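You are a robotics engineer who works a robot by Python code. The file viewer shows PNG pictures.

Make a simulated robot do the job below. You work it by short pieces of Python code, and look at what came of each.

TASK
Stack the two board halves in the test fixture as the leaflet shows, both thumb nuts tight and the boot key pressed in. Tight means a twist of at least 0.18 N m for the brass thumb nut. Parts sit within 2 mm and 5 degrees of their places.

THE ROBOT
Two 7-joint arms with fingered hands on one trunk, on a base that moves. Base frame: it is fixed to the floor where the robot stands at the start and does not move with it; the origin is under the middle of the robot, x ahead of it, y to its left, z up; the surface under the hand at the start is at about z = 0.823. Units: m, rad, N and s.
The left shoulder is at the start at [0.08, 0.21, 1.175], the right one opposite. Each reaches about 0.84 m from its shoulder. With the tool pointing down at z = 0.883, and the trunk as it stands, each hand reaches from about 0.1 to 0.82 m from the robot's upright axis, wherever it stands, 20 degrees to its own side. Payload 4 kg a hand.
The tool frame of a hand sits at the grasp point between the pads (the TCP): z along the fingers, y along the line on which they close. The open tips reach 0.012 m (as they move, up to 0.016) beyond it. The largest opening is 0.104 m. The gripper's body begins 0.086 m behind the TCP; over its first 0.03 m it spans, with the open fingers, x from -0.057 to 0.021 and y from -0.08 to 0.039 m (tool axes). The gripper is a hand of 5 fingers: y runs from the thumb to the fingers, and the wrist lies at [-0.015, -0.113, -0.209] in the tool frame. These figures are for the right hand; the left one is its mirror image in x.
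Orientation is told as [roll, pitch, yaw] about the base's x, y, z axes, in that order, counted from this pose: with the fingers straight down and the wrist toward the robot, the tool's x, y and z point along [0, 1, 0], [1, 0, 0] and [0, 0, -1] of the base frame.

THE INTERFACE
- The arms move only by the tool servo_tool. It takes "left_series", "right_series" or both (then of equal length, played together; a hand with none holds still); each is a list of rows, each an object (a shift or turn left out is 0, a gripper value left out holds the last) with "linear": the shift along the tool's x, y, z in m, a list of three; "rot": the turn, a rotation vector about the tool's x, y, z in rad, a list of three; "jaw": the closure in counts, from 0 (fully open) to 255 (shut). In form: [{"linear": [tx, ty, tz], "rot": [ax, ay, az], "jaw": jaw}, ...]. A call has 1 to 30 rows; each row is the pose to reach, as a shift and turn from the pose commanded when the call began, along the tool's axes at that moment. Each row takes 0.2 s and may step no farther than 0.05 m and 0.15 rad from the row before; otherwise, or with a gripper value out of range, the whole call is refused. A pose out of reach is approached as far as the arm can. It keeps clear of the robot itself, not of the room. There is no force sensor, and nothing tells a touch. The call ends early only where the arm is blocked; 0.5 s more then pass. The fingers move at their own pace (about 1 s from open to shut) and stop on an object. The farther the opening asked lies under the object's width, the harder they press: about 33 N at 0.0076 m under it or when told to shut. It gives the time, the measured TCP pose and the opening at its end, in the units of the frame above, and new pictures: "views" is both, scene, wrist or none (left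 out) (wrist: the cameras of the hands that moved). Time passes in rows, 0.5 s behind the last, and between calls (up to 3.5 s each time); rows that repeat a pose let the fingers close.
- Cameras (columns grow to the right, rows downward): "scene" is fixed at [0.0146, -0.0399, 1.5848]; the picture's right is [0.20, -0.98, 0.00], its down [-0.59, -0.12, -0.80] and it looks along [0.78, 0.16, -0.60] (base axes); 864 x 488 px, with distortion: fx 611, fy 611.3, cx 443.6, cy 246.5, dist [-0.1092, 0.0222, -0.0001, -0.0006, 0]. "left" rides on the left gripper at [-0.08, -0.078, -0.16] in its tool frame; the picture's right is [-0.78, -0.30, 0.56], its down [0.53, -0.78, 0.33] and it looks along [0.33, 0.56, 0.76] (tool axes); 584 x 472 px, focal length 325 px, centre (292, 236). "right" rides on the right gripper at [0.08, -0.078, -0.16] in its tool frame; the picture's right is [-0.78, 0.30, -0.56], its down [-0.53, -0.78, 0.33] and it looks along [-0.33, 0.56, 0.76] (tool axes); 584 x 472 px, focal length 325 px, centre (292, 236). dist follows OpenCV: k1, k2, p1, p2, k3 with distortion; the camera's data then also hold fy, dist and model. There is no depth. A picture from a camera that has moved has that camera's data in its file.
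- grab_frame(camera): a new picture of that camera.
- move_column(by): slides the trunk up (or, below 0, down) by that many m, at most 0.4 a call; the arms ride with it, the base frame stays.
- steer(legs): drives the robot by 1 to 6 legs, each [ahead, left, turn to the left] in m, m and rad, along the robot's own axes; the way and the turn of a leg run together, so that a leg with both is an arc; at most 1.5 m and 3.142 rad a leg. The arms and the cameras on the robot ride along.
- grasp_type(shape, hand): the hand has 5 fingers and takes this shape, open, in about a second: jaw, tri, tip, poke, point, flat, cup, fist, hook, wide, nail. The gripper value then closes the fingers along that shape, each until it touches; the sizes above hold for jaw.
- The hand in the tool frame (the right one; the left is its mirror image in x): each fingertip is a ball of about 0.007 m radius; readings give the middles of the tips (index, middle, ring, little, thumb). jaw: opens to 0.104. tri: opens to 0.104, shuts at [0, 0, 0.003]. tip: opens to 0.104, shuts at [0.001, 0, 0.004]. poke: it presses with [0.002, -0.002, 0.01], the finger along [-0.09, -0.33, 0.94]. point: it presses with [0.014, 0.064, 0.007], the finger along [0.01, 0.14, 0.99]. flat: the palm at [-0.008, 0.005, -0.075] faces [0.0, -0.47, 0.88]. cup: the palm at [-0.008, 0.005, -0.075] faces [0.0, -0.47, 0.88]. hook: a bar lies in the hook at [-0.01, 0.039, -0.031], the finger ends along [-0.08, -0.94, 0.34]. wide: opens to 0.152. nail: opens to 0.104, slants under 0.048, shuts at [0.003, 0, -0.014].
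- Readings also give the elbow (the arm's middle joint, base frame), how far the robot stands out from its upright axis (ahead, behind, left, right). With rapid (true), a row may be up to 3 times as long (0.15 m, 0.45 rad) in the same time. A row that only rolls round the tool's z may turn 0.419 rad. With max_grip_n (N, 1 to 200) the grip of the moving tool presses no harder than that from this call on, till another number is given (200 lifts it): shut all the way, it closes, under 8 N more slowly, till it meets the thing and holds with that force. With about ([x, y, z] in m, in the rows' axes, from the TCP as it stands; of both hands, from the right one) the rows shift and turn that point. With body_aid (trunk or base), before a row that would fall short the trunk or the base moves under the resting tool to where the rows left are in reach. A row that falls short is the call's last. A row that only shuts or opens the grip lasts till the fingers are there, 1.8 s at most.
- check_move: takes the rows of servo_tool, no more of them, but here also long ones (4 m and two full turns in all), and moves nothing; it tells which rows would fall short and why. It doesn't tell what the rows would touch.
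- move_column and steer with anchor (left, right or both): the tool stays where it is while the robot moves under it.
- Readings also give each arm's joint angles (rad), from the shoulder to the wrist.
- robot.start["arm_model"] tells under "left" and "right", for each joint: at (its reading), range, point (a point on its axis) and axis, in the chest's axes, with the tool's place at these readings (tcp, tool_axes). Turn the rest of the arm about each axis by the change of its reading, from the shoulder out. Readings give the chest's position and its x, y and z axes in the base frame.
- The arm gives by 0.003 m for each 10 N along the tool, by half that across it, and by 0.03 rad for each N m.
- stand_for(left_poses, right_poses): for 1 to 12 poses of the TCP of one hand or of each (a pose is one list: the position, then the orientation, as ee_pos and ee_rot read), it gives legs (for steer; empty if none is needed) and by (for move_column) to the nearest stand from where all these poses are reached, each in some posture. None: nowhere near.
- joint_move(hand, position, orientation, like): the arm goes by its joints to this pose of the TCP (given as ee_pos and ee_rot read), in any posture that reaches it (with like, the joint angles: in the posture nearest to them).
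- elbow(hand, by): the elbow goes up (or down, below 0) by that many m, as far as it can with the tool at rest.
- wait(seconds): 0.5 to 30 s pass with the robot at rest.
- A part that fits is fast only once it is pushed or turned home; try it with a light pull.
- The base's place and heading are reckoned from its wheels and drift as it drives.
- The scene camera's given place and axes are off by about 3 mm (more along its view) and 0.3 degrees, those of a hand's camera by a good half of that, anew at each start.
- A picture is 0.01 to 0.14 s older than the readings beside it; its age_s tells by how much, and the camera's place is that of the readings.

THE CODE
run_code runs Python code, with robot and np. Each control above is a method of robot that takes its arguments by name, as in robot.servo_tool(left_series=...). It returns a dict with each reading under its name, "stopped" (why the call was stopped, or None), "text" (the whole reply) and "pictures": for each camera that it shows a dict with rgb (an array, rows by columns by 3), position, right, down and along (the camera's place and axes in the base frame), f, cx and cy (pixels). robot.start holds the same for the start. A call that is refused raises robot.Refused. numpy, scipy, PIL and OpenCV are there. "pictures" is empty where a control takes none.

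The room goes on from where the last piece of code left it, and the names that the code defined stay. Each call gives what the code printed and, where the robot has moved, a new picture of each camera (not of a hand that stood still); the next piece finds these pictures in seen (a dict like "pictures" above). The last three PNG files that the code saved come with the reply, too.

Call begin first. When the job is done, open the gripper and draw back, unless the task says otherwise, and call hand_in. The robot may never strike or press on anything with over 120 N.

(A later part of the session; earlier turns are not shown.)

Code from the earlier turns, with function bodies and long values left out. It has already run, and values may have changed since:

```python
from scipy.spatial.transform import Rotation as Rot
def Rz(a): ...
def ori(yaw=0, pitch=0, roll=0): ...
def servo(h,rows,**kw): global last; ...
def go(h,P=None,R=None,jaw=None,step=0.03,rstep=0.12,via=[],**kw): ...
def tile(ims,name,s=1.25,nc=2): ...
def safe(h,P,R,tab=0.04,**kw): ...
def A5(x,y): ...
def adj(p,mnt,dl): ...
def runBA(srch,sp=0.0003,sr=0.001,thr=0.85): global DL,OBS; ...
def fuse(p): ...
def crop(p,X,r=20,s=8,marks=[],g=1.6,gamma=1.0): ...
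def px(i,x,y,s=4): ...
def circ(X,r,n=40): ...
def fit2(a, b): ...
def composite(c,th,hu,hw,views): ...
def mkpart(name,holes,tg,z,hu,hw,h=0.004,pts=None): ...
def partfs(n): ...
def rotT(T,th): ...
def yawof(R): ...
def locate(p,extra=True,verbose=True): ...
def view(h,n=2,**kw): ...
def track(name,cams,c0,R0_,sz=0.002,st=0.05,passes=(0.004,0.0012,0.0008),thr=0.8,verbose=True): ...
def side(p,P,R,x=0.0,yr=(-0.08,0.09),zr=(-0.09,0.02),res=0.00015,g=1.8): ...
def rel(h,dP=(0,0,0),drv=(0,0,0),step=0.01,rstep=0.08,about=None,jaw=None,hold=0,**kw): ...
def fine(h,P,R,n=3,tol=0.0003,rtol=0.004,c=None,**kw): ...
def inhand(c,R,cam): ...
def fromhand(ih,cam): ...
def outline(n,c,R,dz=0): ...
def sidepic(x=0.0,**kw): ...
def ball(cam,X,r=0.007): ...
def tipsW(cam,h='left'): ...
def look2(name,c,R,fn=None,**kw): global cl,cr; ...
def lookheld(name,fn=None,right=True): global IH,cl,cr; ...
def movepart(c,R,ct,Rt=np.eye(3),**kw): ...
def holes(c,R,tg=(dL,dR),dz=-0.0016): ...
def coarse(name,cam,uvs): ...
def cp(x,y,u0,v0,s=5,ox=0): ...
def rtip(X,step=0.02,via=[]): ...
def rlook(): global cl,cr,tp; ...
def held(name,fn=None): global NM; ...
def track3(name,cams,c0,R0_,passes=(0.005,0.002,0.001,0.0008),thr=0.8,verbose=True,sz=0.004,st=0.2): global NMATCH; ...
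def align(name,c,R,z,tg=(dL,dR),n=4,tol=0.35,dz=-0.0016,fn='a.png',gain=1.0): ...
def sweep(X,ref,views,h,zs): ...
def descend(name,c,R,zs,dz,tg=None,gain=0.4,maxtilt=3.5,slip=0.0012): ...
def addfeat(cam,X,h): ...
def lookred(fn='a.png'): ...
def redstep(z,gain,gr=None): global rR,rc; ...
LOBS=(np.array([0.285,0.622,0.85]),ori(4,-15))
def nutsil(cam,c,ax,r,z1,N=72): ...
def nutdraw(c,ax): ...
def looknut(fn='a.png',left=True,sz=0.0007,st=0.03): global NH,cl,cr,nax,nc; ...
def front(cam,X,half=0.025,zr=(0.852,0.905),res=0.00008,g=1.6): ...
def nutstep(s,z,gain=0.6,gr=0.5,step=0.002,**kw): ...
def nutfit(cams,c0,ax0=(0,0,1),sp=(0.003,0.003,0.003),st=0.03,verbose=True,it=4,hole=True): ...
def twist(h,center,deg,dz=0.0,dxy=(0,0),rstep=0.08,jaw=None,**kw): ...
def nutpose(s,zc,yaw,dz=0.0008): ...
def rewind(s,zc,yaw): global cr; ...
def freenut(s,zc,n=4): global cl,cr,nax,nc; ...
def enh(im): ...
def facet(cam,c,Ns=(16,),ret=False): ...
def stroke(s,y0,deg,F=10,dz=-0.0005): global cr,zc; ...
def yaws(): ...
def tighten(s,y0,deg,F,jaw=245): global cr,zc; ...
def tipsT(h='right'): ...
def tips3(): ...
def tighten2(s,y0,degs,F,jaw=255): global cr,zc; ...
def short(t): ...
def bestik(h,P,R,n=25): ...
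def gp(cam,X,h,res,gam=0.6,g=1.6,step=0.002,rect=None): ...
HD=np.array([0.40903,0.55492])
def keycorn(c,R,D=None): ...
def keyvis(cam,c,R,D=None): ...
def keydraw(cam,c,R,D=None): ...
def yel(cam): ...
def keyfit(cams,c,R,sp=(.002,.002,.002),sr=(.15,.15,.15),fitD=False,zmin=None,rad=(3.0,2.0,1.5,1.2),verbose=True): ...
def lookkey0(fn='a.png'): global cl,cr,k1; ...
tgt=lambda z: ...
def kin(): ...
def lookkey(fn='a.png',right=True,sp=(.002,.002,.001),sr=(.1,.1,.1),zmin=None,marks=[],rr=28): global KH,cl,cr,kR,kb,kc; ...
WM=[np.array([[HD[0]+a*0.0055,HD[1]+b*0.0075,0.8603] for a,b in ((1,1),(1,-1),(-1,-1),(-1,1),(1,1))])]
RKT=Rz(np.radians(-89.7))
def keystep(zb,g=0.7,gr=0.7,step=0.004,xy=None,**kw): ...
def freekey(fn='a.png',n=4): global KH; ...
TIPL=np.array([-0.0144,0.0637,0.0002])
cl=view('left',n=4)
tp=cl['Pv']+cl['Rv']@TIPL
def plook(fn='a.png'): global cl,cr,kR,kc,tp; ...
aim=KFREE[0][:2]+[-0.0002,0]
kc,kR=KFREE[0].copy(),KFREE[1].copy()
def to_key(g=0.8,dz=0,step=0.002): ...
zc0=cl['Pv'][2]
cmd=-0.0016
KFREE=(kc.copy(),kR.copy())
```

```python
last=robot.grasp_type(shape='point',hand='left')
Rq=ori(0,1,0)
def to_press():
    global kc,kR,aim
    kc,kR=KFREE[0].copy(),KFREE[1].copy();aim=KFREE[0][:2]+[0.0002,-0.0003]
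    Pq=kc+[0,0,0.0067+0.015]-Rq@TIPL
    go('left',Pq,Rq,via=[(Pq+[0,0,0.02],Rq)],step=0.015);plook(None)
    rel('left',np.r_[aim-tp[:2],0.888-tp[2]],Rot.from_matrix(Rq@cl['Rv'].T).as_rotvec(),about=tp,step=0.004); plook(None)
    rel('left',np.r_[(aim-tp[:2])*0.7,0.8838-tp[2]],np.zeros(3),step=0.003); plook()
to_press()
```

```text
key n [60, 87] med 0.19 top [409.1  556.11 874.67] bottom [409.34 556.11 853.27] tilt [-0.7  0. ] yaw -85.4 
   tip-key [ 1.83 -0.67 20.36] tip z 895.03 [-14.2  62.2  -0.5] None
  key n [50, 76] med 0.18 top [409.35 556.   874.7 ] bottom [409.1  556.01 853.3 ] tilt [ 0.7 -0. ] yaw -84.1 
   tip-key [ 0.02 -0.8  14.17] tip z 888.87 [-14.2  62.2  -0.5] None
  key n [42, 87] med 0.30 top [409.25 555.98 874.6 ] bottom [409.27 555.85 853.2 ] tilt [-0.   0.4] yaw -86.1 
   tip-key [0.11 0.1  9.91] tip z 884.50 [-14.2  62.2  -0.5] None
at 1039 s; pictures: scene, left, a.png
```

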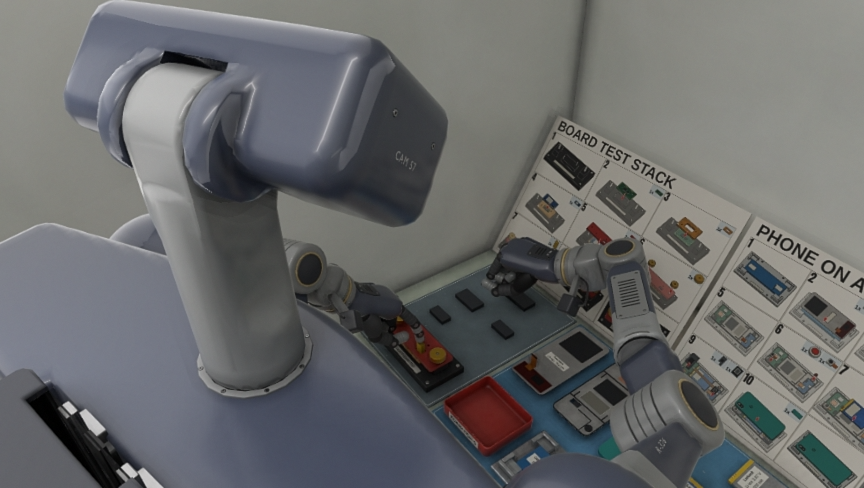

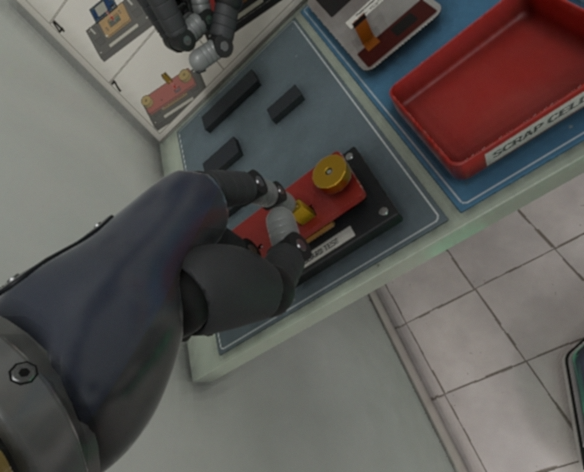

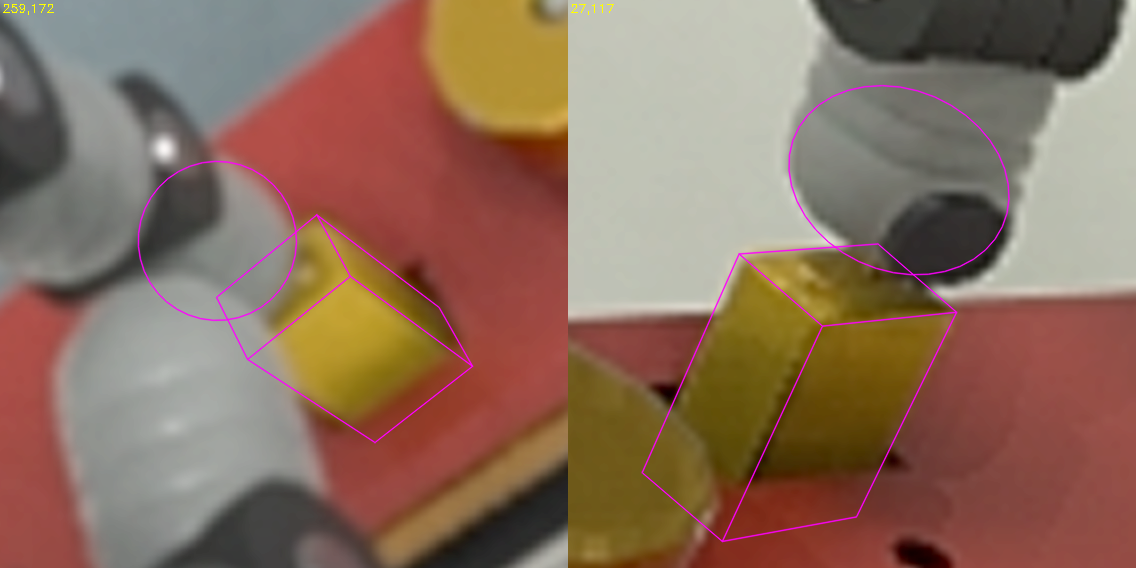

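```python
zt=tp[2];cmd=0;IM=[]
for d in (0.0055,0.003,0.003,0.002):
    rel('left',np.array([0,0,-d]),np.zeros(3),step=0.0015,hold=1);cmd+=d
    IM+=plook(None)[1:];print('>>>   press ~%.1f N'%((cmd-(zt-tp[2]))/0.0003))
    if last['stopped'] or np.linalg.norm(kR[:2,2])>0.1 or np.linalg.norm((tp-kc)[:2])>0.003: break
tile(IM,'a.png',1,2)
```

```text
key n [35, 44] med 0.15 top [409.3  556.07 874.57] bottom [409.24 555.68 853.18] tilt [0.2 1.1] yaw -83.1 
   tip-key [-0.03  0.34  5.91] tip z 880.48 [-14.1  63.1  -0.7] None
>>>   press ~4.9 N
  key n [32, 38] med 0.16 top [408.74 554.45 874.58] bottom [408.34 554.57 853.18] tilt [ 1.1 -0.3] yaw -83.3 
   tip-key [0.12 0.76 4.8 ] tip z 879.38 [-14.1  63.1  -0.7] None
>>>   press ~11.3 N
  key n [28, 41] med 0.18 top [408.96 554.35 874.37] bottom [408.27 554.78 852.98] tilt [ 1.8 -1.2] yaw -84.7 
   tip-key [-0.19  0.56  4.31] tip z 878.68 [-13.4  64.3   0.4] None
>>>   press ~18.9 N
  key n [25, 47] med 0.21 top [409.06 554.43 874.21] bottom [408.47 554.41 852.82] tilt [1.6 0. ] yaw -85.7 
   tip-key [0.41 0.34 4.19] tip z 878.40 [-14.   62.   -1.4] None
>>>   press ~24.7 N
at 1043 s; pictures: scene, left, a.png
```

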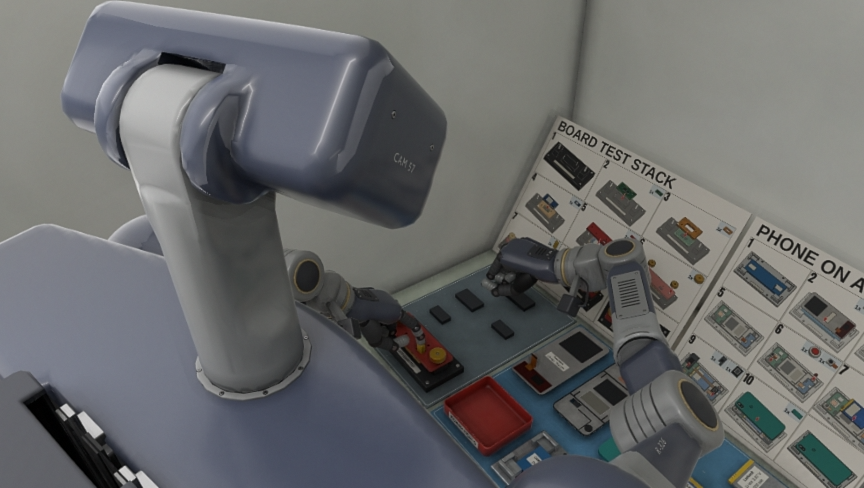

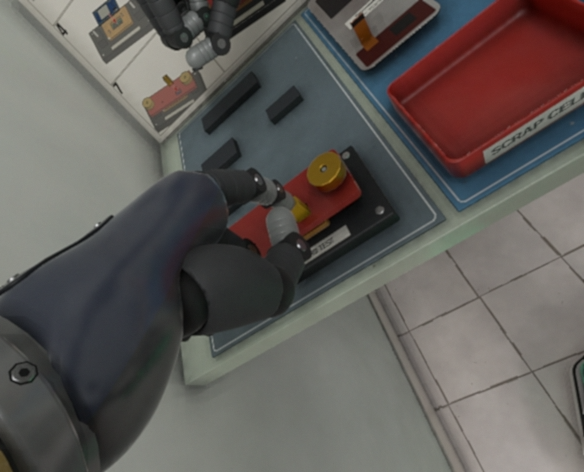

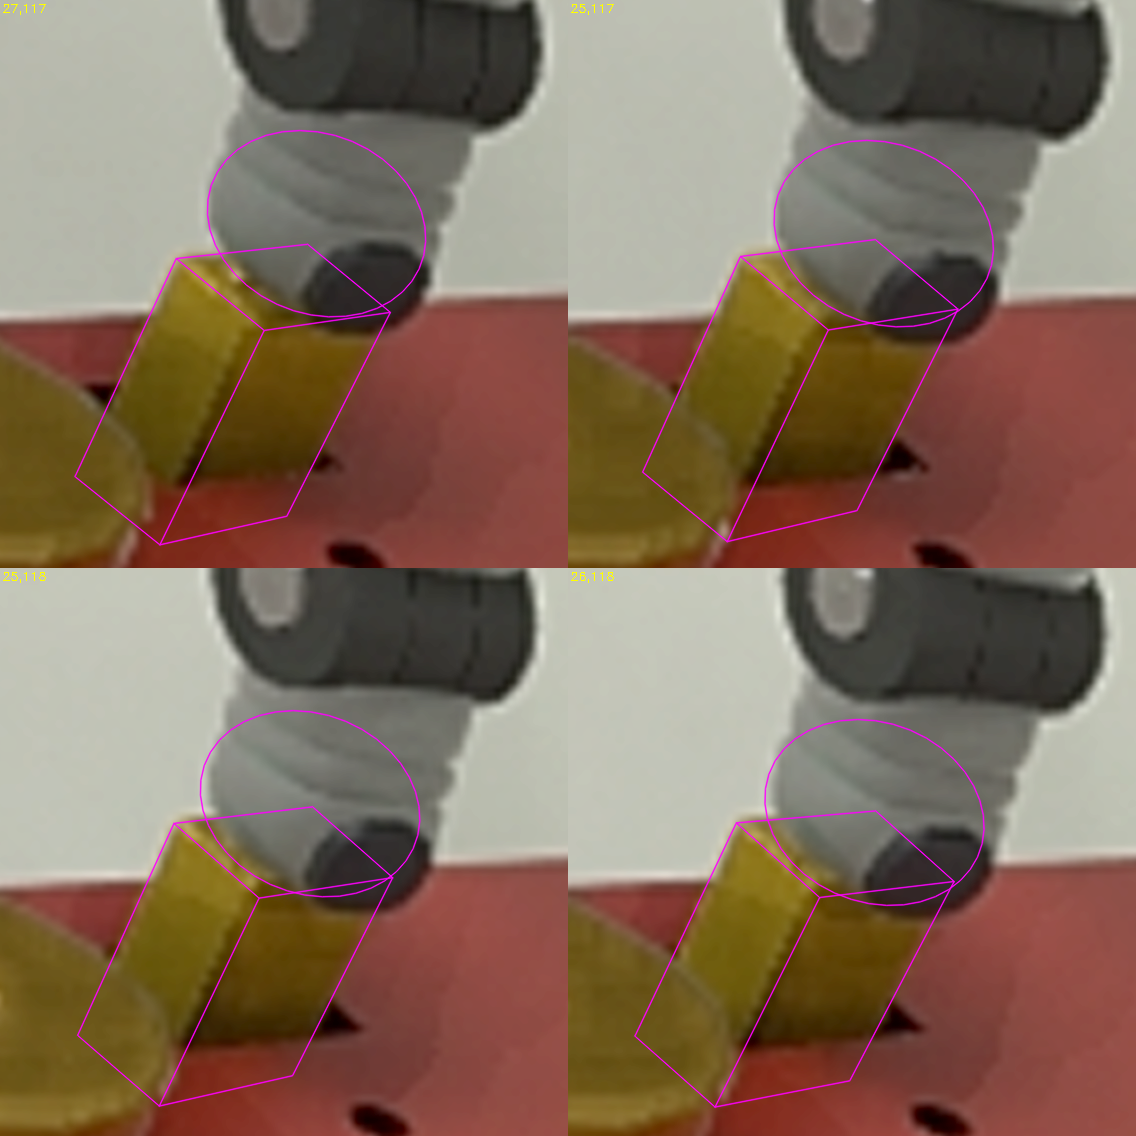

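```python
rel('left',np.array([0,0,0.0135]),np.zeros(3),step=0.003)
rel('left',np.array([0,0,0.02]),np.zeros(3),step=0.01)
kc,kR=np.r_[HD,0.8748],RKT.copy()
plook('a.png'); plook('a.png')
```

```text
key n [63, 93] med 0.24 top [408.31 554.87 874.9 ] bottom [408.47 554.84 853.5 ] tilt [-0.4  0.1] yaw -86.9 
   tip-key [ 0.82  0.37 30.09] tip z 904.99 [-13.9  63.5  -1.4] None
  key n [63, 87] med 0.22 top [408.3  554.92 874.88] bottom [408.32 554.98 853.48] tilt [-0.1 -0.2] yaw -85.1 
   tip-key [ 0.83  0.32 30.11] tip z 905.00 [-13.9  63.5  -1.4] None
at 1045 s; pictures: scene, left, a.png
```

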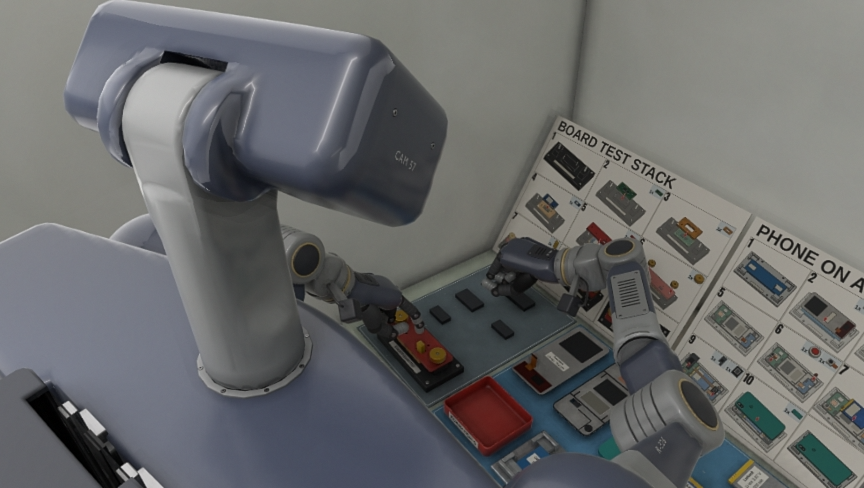

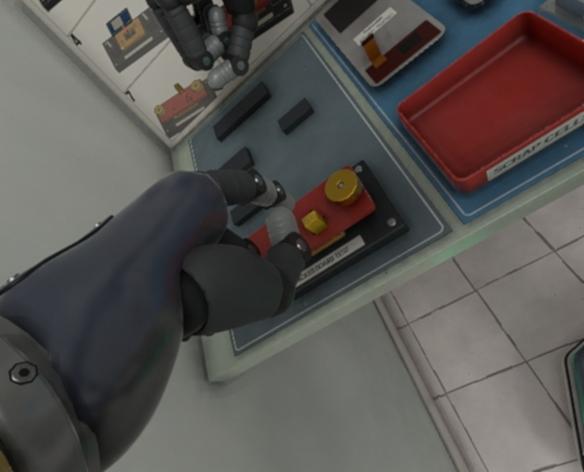

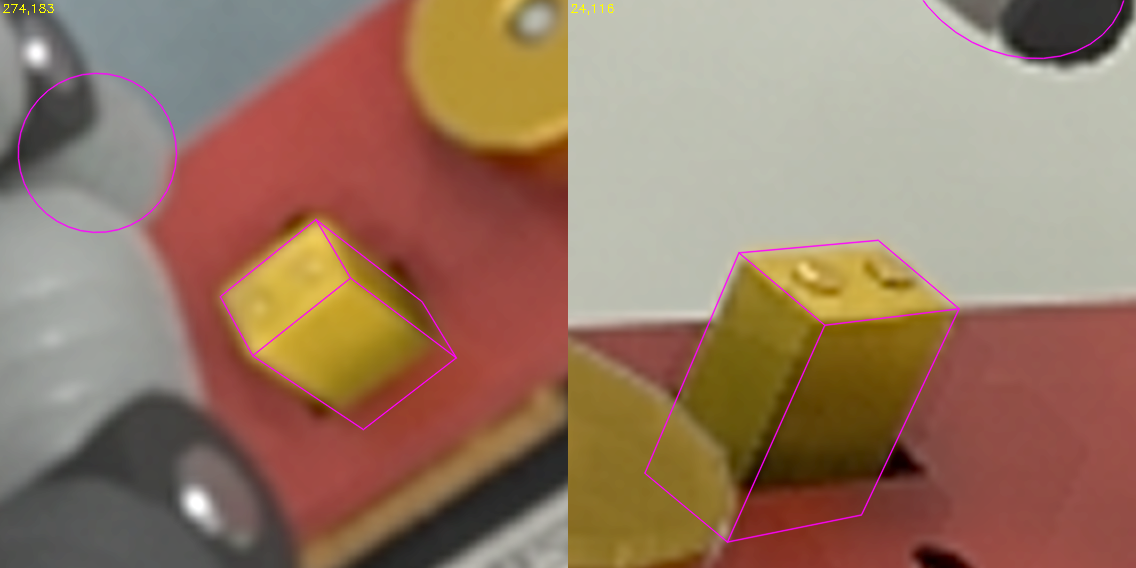

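```python
KFREE=(kc.copy(),kR.copy())
Rk=ori(2.0,-1.0,0.8)
def to_pinch():
    global kc,kR
    go('left',np.r_[KFREE[0][:2]+[-0.0003,0.0007],0.915],Rk,step=0.02)
    globals()['last']=robot.grasp_type(shape='tip',hand='left')
    servo('left',[{'jaw':210}]*3,max_grip_n=8)
    kc,kR=KFREE[0].copy(),KFREE[1].copy();freekey(None)
    to_key(0.9,0.014,0.009); freekey(None)
    to_key(0.7,0.005,0.004); freekey(None)
    to_key(0.7,0.0,0.003); freekey()
want=np.array([-0.0007,0.0,-0.0008])
to_pinch()
```

```text
loc left n 9 med err 0.16 TCPv [408.2 557.7 913.4] [ 1.64 -1.05  0.76] read [409.3 557.7 913.2]
  key n [56, 78] med 0.20 top [408.45 554.8  874.96] bottom [408.35 554.84 853.56] tilt [ 0.3 -0.1] yaw -83.5 
   in hand [-3.42 -0.49 38.39] axis [0.6 1.3] yaw 4.9 [[-0.1, 15.6, 3.8], [-0.3, -17.1, 3.8]] 0.016
   ERR bottom [-0.68 -0.08] top [-0.58 -0.12] z top 874.96 rot [0.1 0.3 6.2]
 loc left n 9 med err 0.24 TCPv [407.4 556.2 889.7] [ 2.15 -0.98  0.69] read [407.1 556.  889.4]
  key n [61, 89] med 0.31 top [408.54 554.61 875.02] bottom [408.45 554.53 853.62] tilt [0.2 0.2] yaw -86.6 
   in hand [-1.77  0.84 14.72] axis [0.9 1.2] yaw 1.3 [[-0.3, 16.0, 3.8], [-0.3, -17.1, 3.8]] 0.0188
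   ERR bottom [-0.58 -0.39] top [-0.49 -0.31] z top 875.02 rot [-0.2  0.2  3.1]
 loc left n 7 med err 0.18 TCPv [408.4 555.  879.4] [ 2.15 -0.96  0.64] read [407.7 556.3 879.1]
  key n [61, 64] med 0.19 top [408.53 554.87 874.81] bottom [408.73 555.   853.41] tilt [-0.5 -0.3] yaw -87.9 
   in hand [-0.16  0.07  4.56] axis [0.3 0.4] yaw -0.1 [[-0.3, 16.0, 3.8], [-0.3, -17.1, 3.8]] 0.0188
   ERR bottom [-0.3   0.08] top [-0.5  -0.05] z top 874.81 rot [ 0.3 -0.5  1.8]
 loc left n 6 med err 0.14 TCPv [409.1 555.3 874.5] [ 2.14 -0.97  0.69] read [408.9 554.7 874.4]
  key n [68, 63] med 0.18 top [408.45 554.81 874.89] bottom [408.6  554.84 853.49] tilt [-0.4 -0.1] yaw -88.6 
   in hand [-0.41 -0.62 -0.41] axis [0.6 0.6] yaw -0.7 [[-0.3, 16.0, 3.8], [-0.3, -17.1, 3.8]] 0.0188
   ERR bottom [-0.43 -0.08] top [-0.58 -0.11] z top 874.89 rot [ 0.1 -0.4  1.1]
at 1052 s; pictures: scene, left, a.png
```

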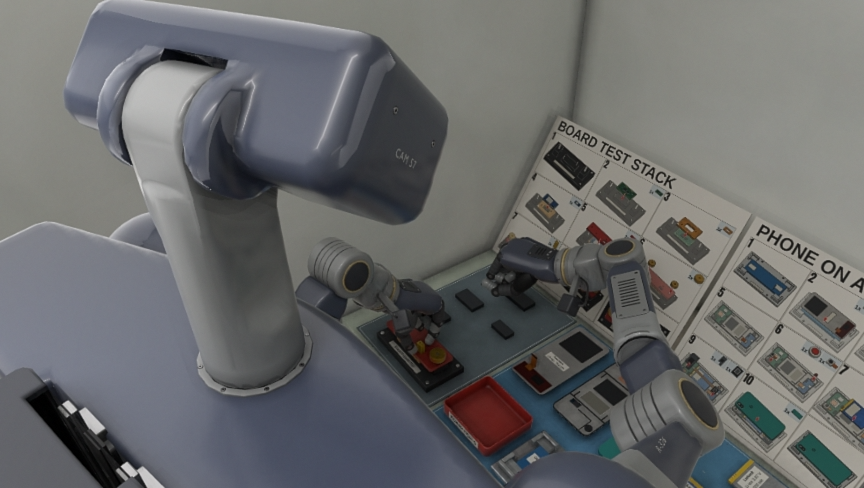

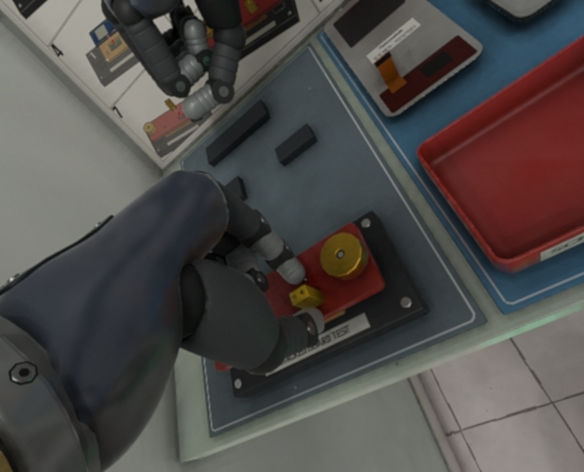

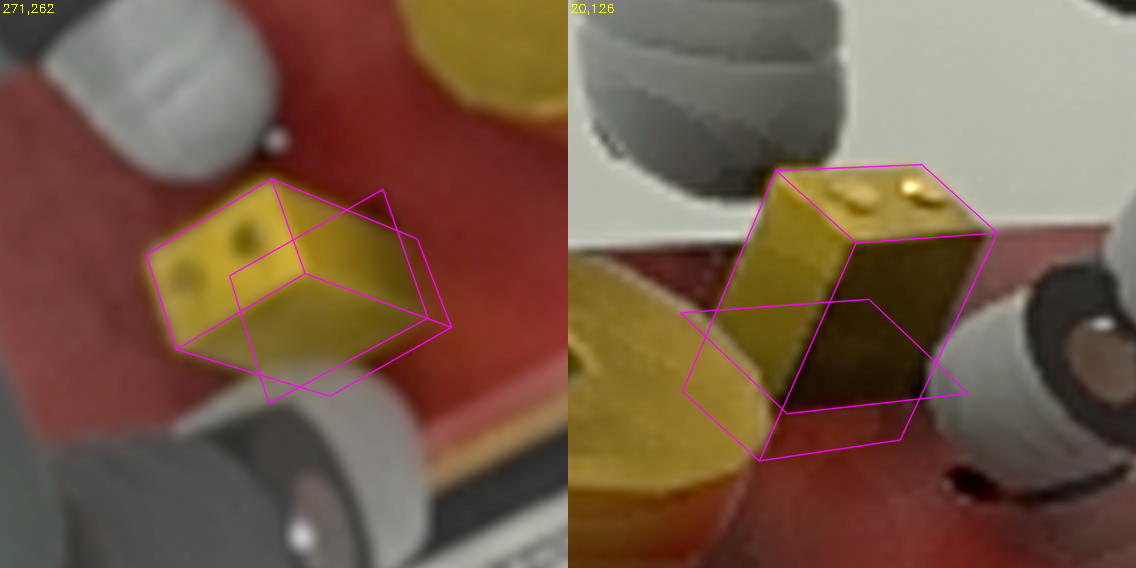

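```python
servo('left',[{'jaw':223}]*3,max_grip_n=1.5)
servo('left',[{'jaw':255}]*6,max_grip_n=1.5)
freekey('b.png'); zc0=cl['Pv'][2]; cmd=0; kz0=kc[2]
for i in range(2):
    rel('left',np.array([0,0,0.0015]),np.zeros(3),step=0.0008,hold=2); cmd+=0.0015
    freekey('a.png' if i else 'c.png'); print('>>> hand rose %.2f of %.2f; key rose %.2f; pull ~%.1f N'%((cl['Pv'][2]-zc0)*1000,cmd*1000,(kc[2]-kz0)*1000,(cmd-(cl['Pv'][2]-zc0))/0.0003))
    if kc[2]-kz0>0.0012: break
```

```text
loc left n 8 med err 0.19 TCPv [409.  555.4 874.3] [ 2.14 -0.97  0.69] read [408.8 554.7 874.3]
  key n [49, 44] med 0.19 top [408.27 555.03 875.05] bottom [408.47 555.   853.65] tilt [-0.5  0.1] yaw -88.2 
   in hand [-0.3  -0.69 -0.75] axis [0.8 0.4] yaw -0.3 [[-0.6, 9.0, 4.3], [-0.4, -12.5, 2.6]] 0.0061
   ERR bottom [-0.56  0.08] top [-0.76  0.11] z top 875.05 rot [-0.1 -0.5  1.5]
 loc left n 8 med err 0.14 TCPv [409.2 555.3 875.5] [ 2.12 -0.89  0.65] read [409.7 555.9 875.7]
  key n [50, 41] med 0.16 top [408.42 555.07 875.54] bottom [408.44 554.65 854.15] tilt [-0.   1.1] yaw -87.7 
   in hand [-0.17 -0.77 -0.05] axis [1.8 0.9] yaw 0.2 [[-0.6, 9.0, 4.3], [-0.4, -12.5, 2.6]] 0.0061
   ERR bottom [-0.59 -0.27] top [-0.61  0.15] z top 875.54 rot [-1.1 -0.   2. ]
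>>> hand rose 1.20 of 1.50; key rose 0.49; pull ~1.0 N
 loc left n 8 med err 0.14 TCPv [408.7 555.3 877.6] [ 2.16 -0.99  0.68] read [408.8 555.6 877.8]
  key n [38, 46] med 0.11 top [407.86 555.6  876.45] bottom [409.22 555.13 855.1 ] tilt [-3.6  1.3] yaw -89.4 
   in hand [ 0.35 -0.83  1.11] axis [ 2.1 -2.6] yaw -1.5 [[-0.6, 9.0, 4.3], [-0.4, -12.5, 2.6]] 0.0051
   ERR bottom [0.19 0.21] top [-1.17  0.68] z top 876.45 rot [-1.3 -3.6  0.3]
>>> hand rose 3.25 of 3.00; key rose 1.40; pull ~-0.8 N
at 1058 s; pictures: scene, left, b.png, c.png, a.png
```

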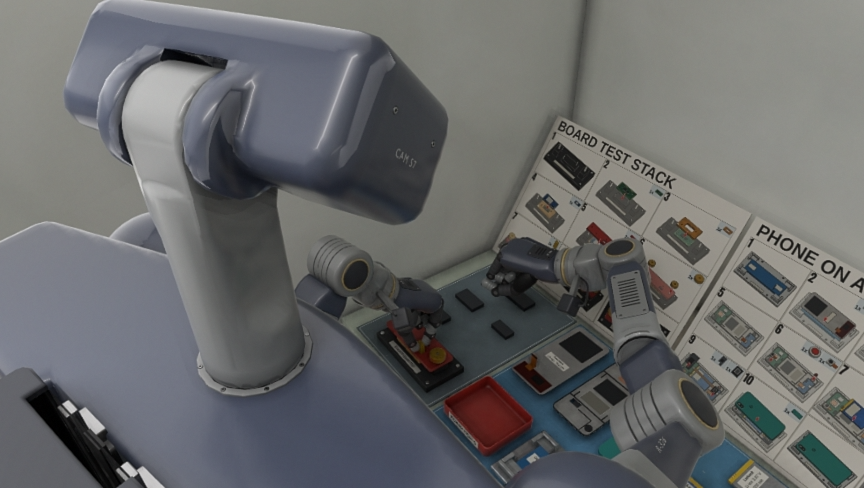

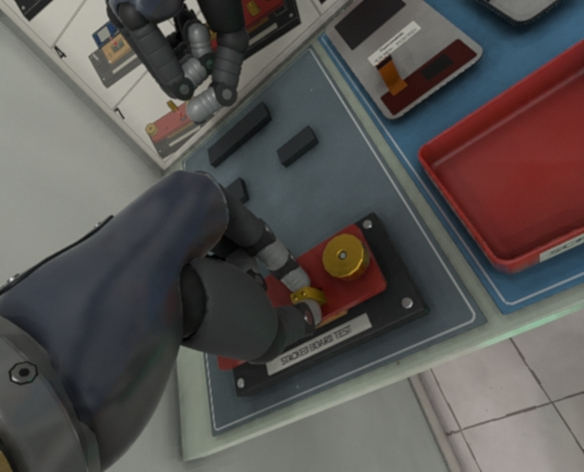

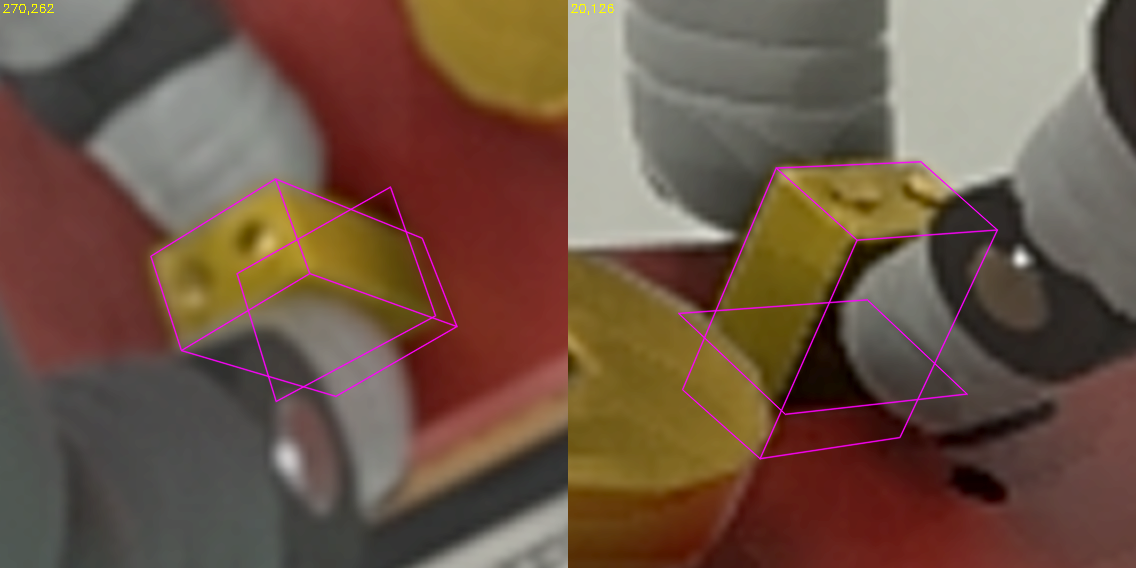

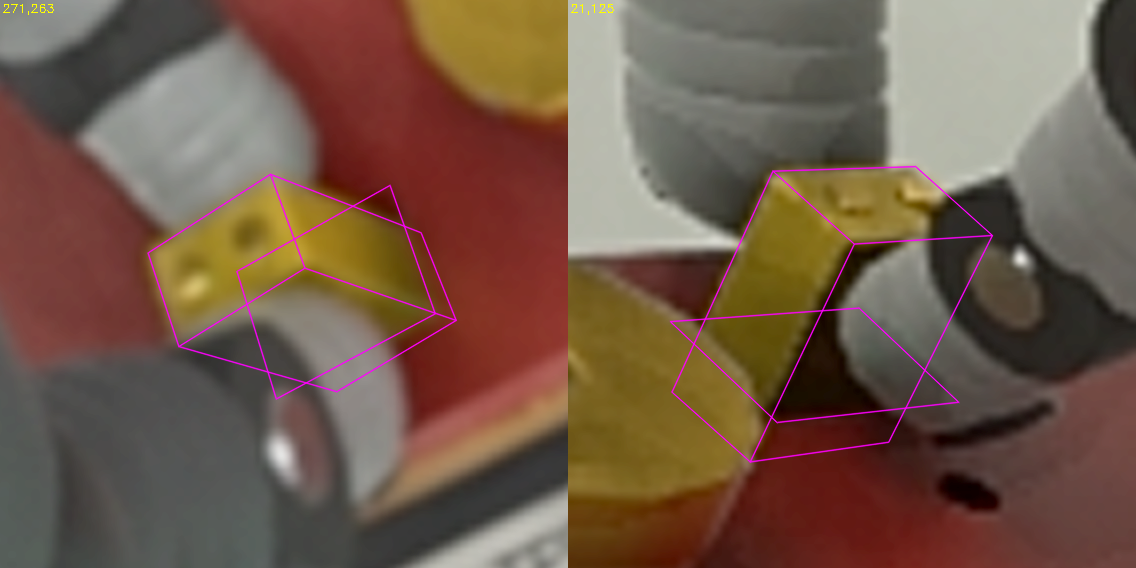

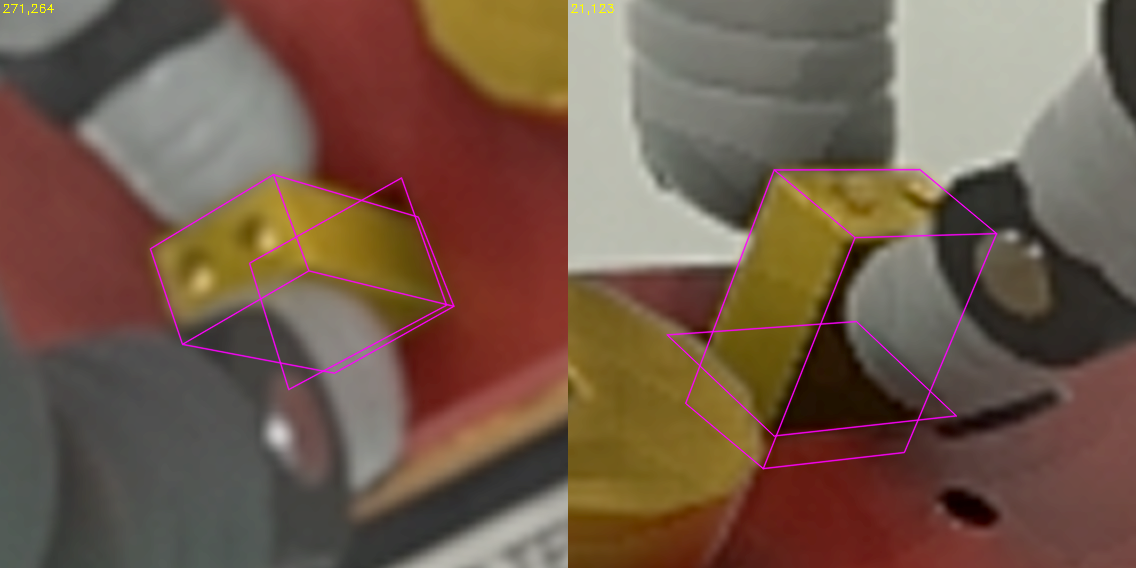

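```python
zc0=cl['Pv'][2]; kz0=kc[2]
rel('left',np.array([0,0,0.0015]),np.zeros(3),step=0.0008,hold=2)
freekey('a.png'); print('>>> hand rose %.2f; key rose %.2f'%((cl['Pv'][2]-zc0)*1000,(kc[2]-kz0)*1000))
```

```text
loc left n 8 med err 0.15 TCPv [408.4 554.3 878.3] [ 2.14 -0.97  0.7 ] read [409.2 553.3 878. ]
  key n [47, 42] med 0.11 top [407.47 554.57 877.34] bottom [409.56 554.17 856.05] tilt [-5.6  1.1] yaw -89.8 
   in hand [ 0.33 -0.92  0.97] axis [ 2.  -4.6] yaw -2.0 [[-0.6, 9.0, 4.3], [-0.4, -12.5, 2.6]] 0.0059
   ERR bottom [ 0.53 -0.75] top [-1.56 -0.35] z top 877.34 rot [-1.1 -5.6 -0.1]
>>> hand rose 0.76; key rose 0.90
at 1059 s; pictures: scene, a.png
```

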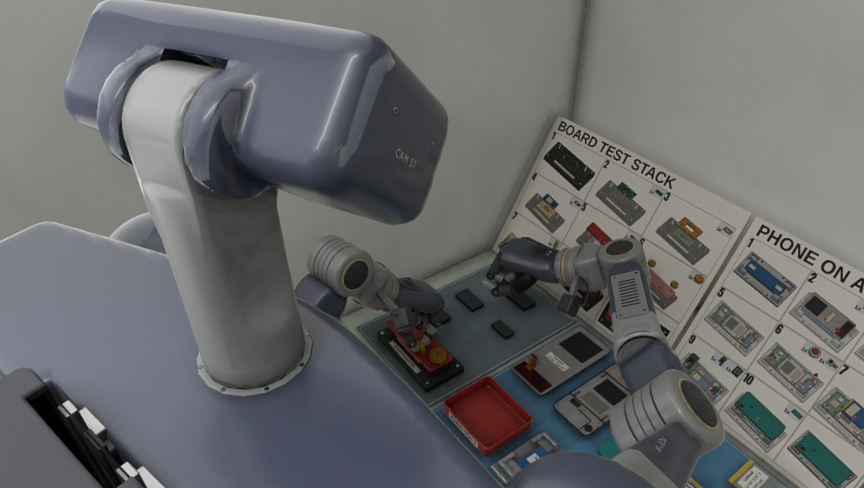

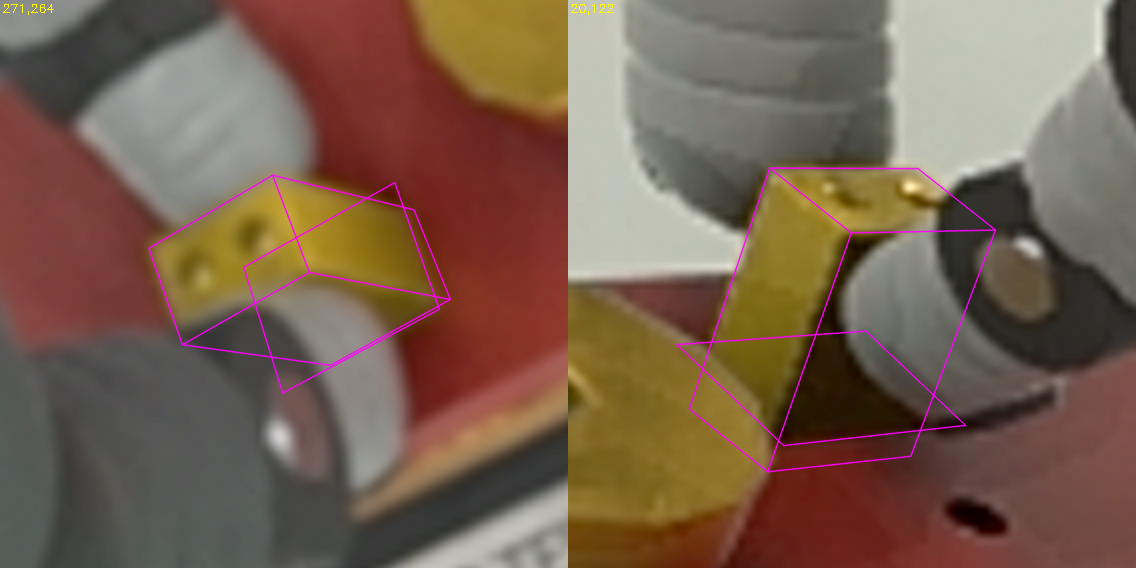

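```python
RKT=Rz(np.radians(-90.7)); HD2=HD+[-0.0003,0.0]
keystep(0.8545,0.8,0.5,step=0.001,zmin=0.8608,xy=HD2)
```

```text
loc left n 9 med err 0.18 TCPv [408.2 555.7 876.9] [1.72 1.93 1.59] read [408.2 555.7 876.4]
  key n [44, 44] med 0.11 top [407.21 555.95 876.03] bottom [408.33 555.62 854.66] tilt [-3.   0.9] yaw -91.0 
   in hand [ 0.29 -0.98  0.87] axis [ 2.6 -4.9] yaw -2.7 [[-0.6, 9.0, 4.3], [-0.4, -12.5, 2.6]] 0.0059
   ERR bottom [-0.7  0.7] z 854.66 rot [-0.9 -3.  -0.2] t 1059.4
at 1059 s; pictures: scene, a.png
```

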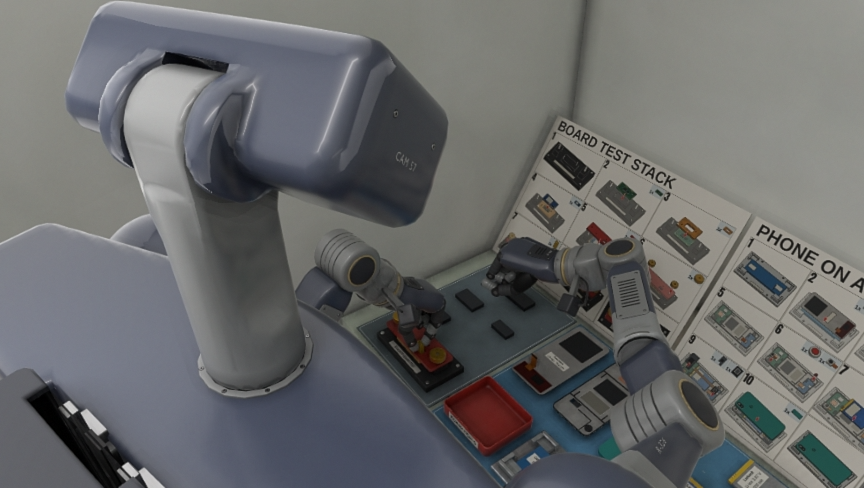

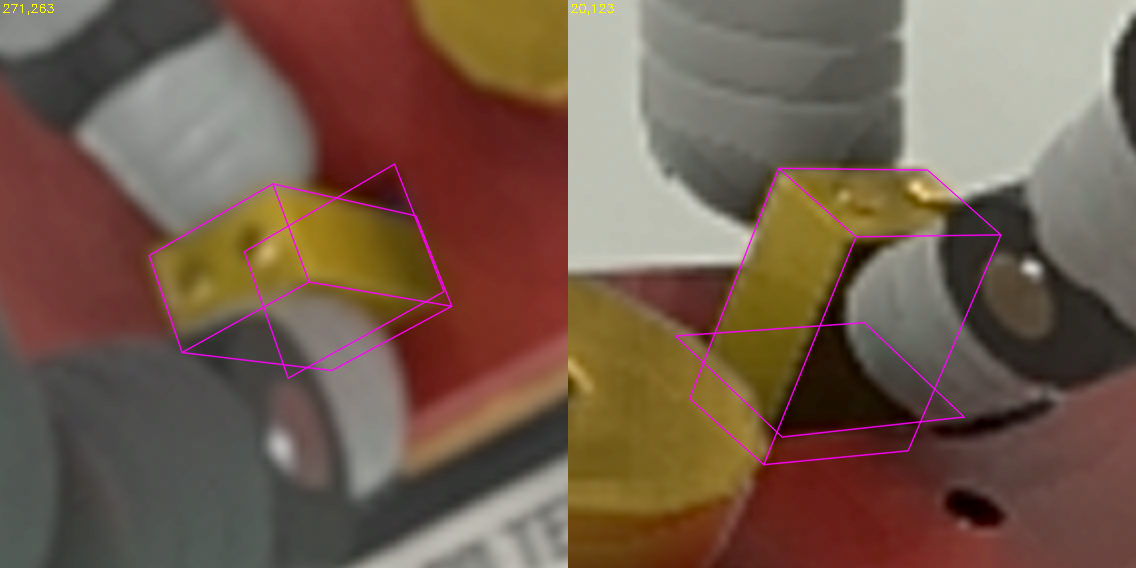

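```python
rel('left',np.array([0.0008,-0.0005,-0.0019]),np.radians([0,1.0,0]),about=kb,step=0.001)
freekey('a.png')
```

```text
loc left n 9 med err 0.17 TCPv [409.3 554.5 875.5] [1.68 2.74 1.42] read [409.4 555.6 875.7]
  key n [41, 42] med 0.11 top [408.35 554.87 874.98] bottom [409.17 554.16 853.6 ] tilt [-2.2  1.9] yaw -90.6 
   in hand [ 0.38 -0.96  0.58] axis [ 3.4 -4.9] yaw -2.3 [[-0.6, 9.0, 4.3], [-0.4, -12.5, 2.6]] 0.0059
   ERR bottom [ 0.14 -0.76] top [-0.68 -0.05] z top 874.98 rot [-1.9 -2.2  0.2]
at 1060 s; pictures: scene, a.png
```

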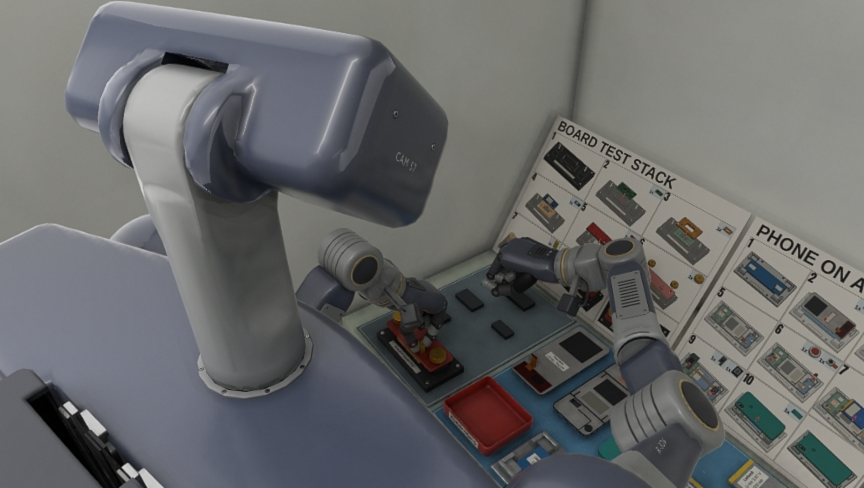

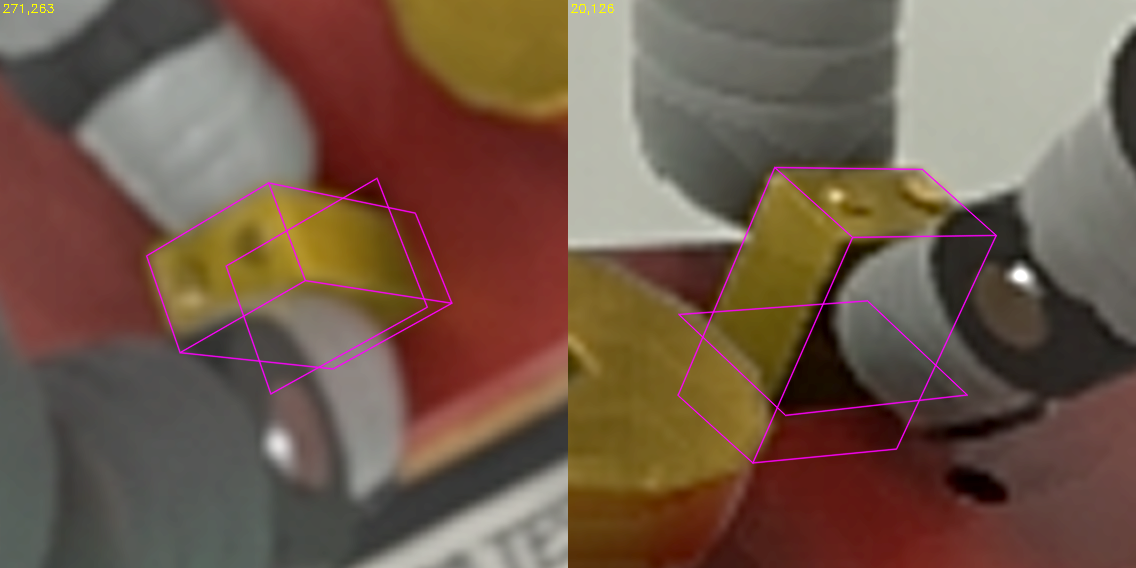

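```python
RKT=Rz(np.radians(-89.7))
servo('left',[{'jaw':205}]*3)
freekey('b.png')
rel('left',np.array([0,0.0,0.04]),np.zeros(3),step=0.008)
freekey('a.png'); freekey('a.png'); KFREE=(kc.copy(),kR.copy())
```

```text
loc left n 7 med err 0.17 TCPv [409.4 554.5 875. ] [1.69 2.74 1.42] read [409.5 555.5 875.2]
  key n [64, 66] med 0.20 top [408.8  554.56 874.74] bottom [408.81 554.59 853.34] tilt [-0.  -0.1] yaw -90.6 
   in hand [ 0.05 -0.63  0.26] axis [ 1.3 -2.8] yaw -2.3 [[-0.3, 16.2, 4.1], [-0.5, -17.8, 2.1]] 0.0199
   ERR bottom [-0.22 -0.33] top [-0.23 -0.36] z top 874.74 rot [ 0.1 -0.  -0.9]
 loc left n 9 med err 0.16 TCPv [409.6 554.2 914.2] [1.7  2.75 1.44] read [410.4 553.2 914.4]
  key n [59, 80] med 0.23 top [408.74 554.54 874.87] bottom [408.67 554.46 853.47] tilt [0.2 0.2] yaw -86.2 
   in hand [-0.58  0.99 39.33] axis [ 1.6 -2.6] yaw 2.1 [[-0.3, 16.2, 4.1], [-0.5, -17.8, 2.1]] 0.0199
   ERR bottom [-0.36 -0.46] top [-0.29 -0.38] z top 874.87 rot [-0.2  0.2  3.5]
 loc left n 9 med err 0.16 TCPv [409.6 554.2 914.2] [1.7  2.75 1.44] read [410.4 553.2 914.4]
  key n [60, 85] med 0.25 top [408.74 554.51 874.86] bottom [408.65 554.44 853.46] tilt [0.3 0.2] yaw -86.7 
   in hand [-0.6   1.   39.35] axis [ 1.6 -2.5] yaw 1.6 [[-0.3, 16.2, 4.1], [-0.5, -17.8, 2.1]] 0.0199
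   ERR bottom [-0.38 -0.48] top [-0.29 -0.41] z top 874.86 rot [-0.2  0.3  3. ]
at 1063 s; pictures: scene, left, b.png, a.png
```

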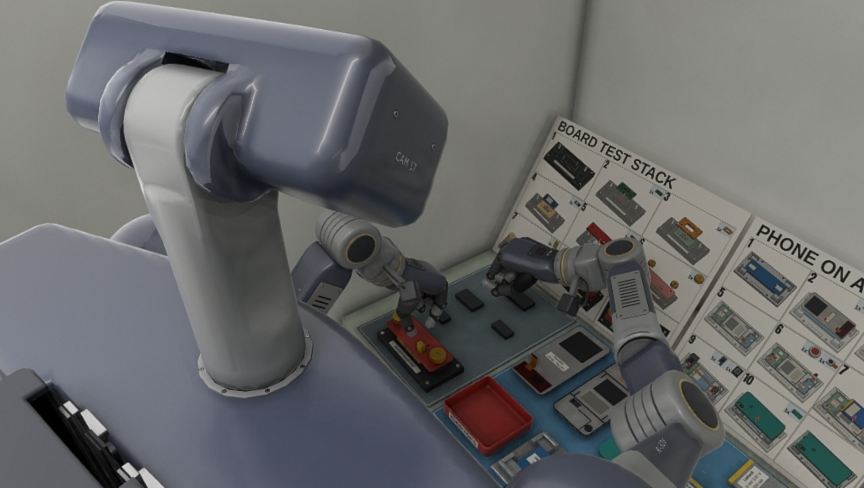

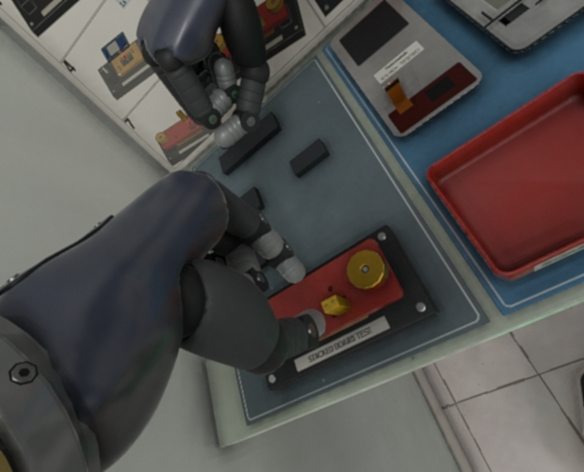

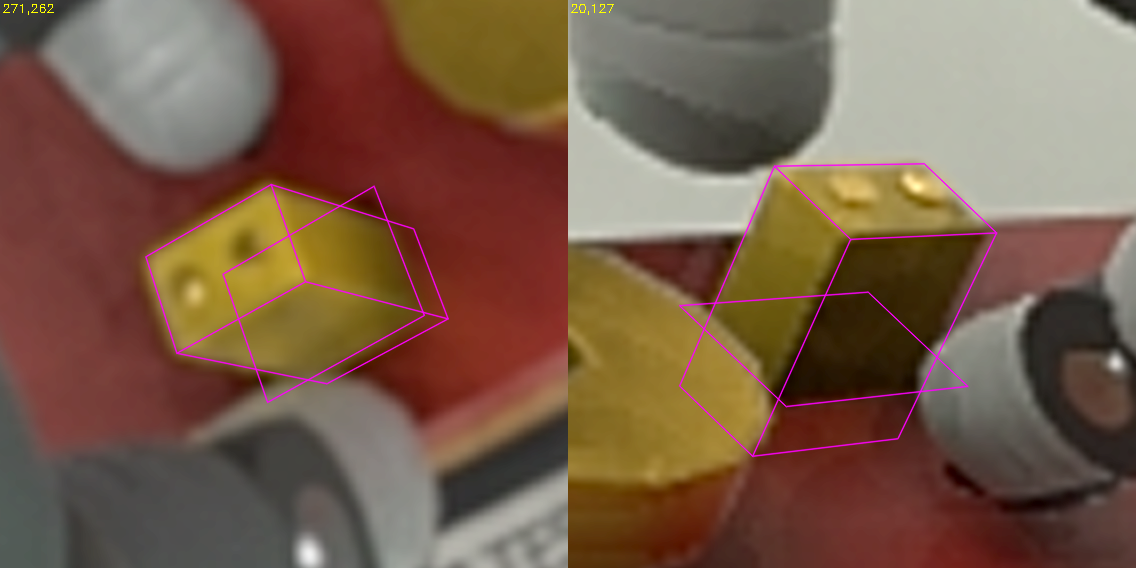

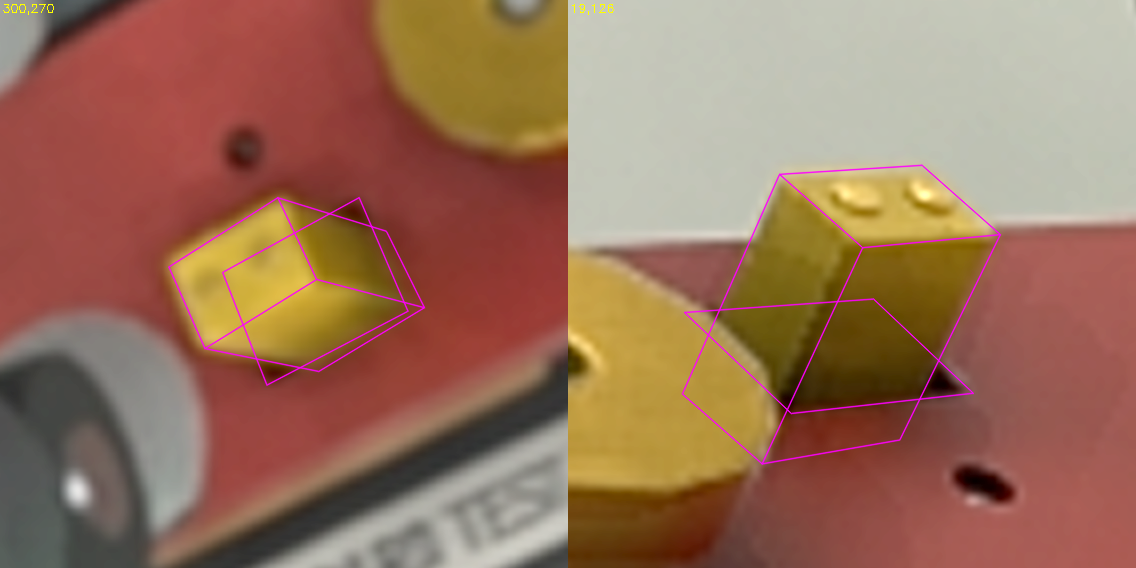

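```python
go('left',np.array([0.37,0.60,0.935]),ori(4,-5),step=0.02)
last=robot.grasp_type(shape='fist',hand='left')
safe('left',np.array(LOBS[0]),LOBS[1],tab=-1,via=[(np.array([0.29,0.62,0.915]),ori(4,-15))],step=0.02)
P=np.array([0.489,0.630,0.885]);R=ori(90)
safe('right',P,R,tab=0.03,via=[(np.array([0.54,0.58,0.925]),ori(100,-12)),(P+[0,0,0.03],R)],step=0.02)
cr=view('right',n=10); cl=view('left',n=6); print(cr['position'])
k5,R5=keyfit([cr],kc,RKT,sp=(.002,.002,.0002),sr=(.003,.003,.2),zmin=0.870)
k6,R6=keyfit([cr,cl],kc,RKT,sp=(.002,.002,.002),sr=(.05,.05,.2),zmin=0.861)
tile([gp(cr,np.r_[HD,0.8748],0.011,0.00003,gam=0.9,g=1.4),crop(cl,kc-[0,0,0.006],33,11,keydraw(cl,k6,R6),gamma=.8)],'a.png',1,2)
```

```text
left P [0.2847 0.6219 0.8511] ypr [  4.58 -15.01  -0.06] gap 0.0001 elbow [0.087 0.353 0.892] q [ 1.47 -0.31 -0.39  2.24  0.77 -1.66 -1.14] t 1068.4 stopped None
right P [0.4894 0.6303 0.8861] ypr [90.41 -0.11 -0.06] gap 0.0 elbow [0.445 0.219 1.124] q [-0.34  1.41 -1.54  0.67  1.65 -0.84 -0.35] t 1070.8 stopped None
 loc right n 6 med err 0.14 TCPv [489.3 630.3 886.2] [90.36 -0.08 -0.06] read [489.4 630.3 886.1]
 loc left n 7 med err 0.18 TCPv [284.9 621.9 851.6] [  4.62 -15.03  -0.05] read [284.6 622.1 850.7]
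[0.4101 0.5525 1.0442]
  key n [96] med 0.20 top [408.9  554.35 879.65] bottom [408.9  554.35 858.25] tilt [0. 0.] yaw -90.4 
  key n [95, 75] med 0.37 top [408.83 554.37 874.8 ] bottom [409.49 554.64 853.41] tilt [-1.8 -0.7] yaw -90.0
at 1071 s; pictures: scene, right, left, a.png
```

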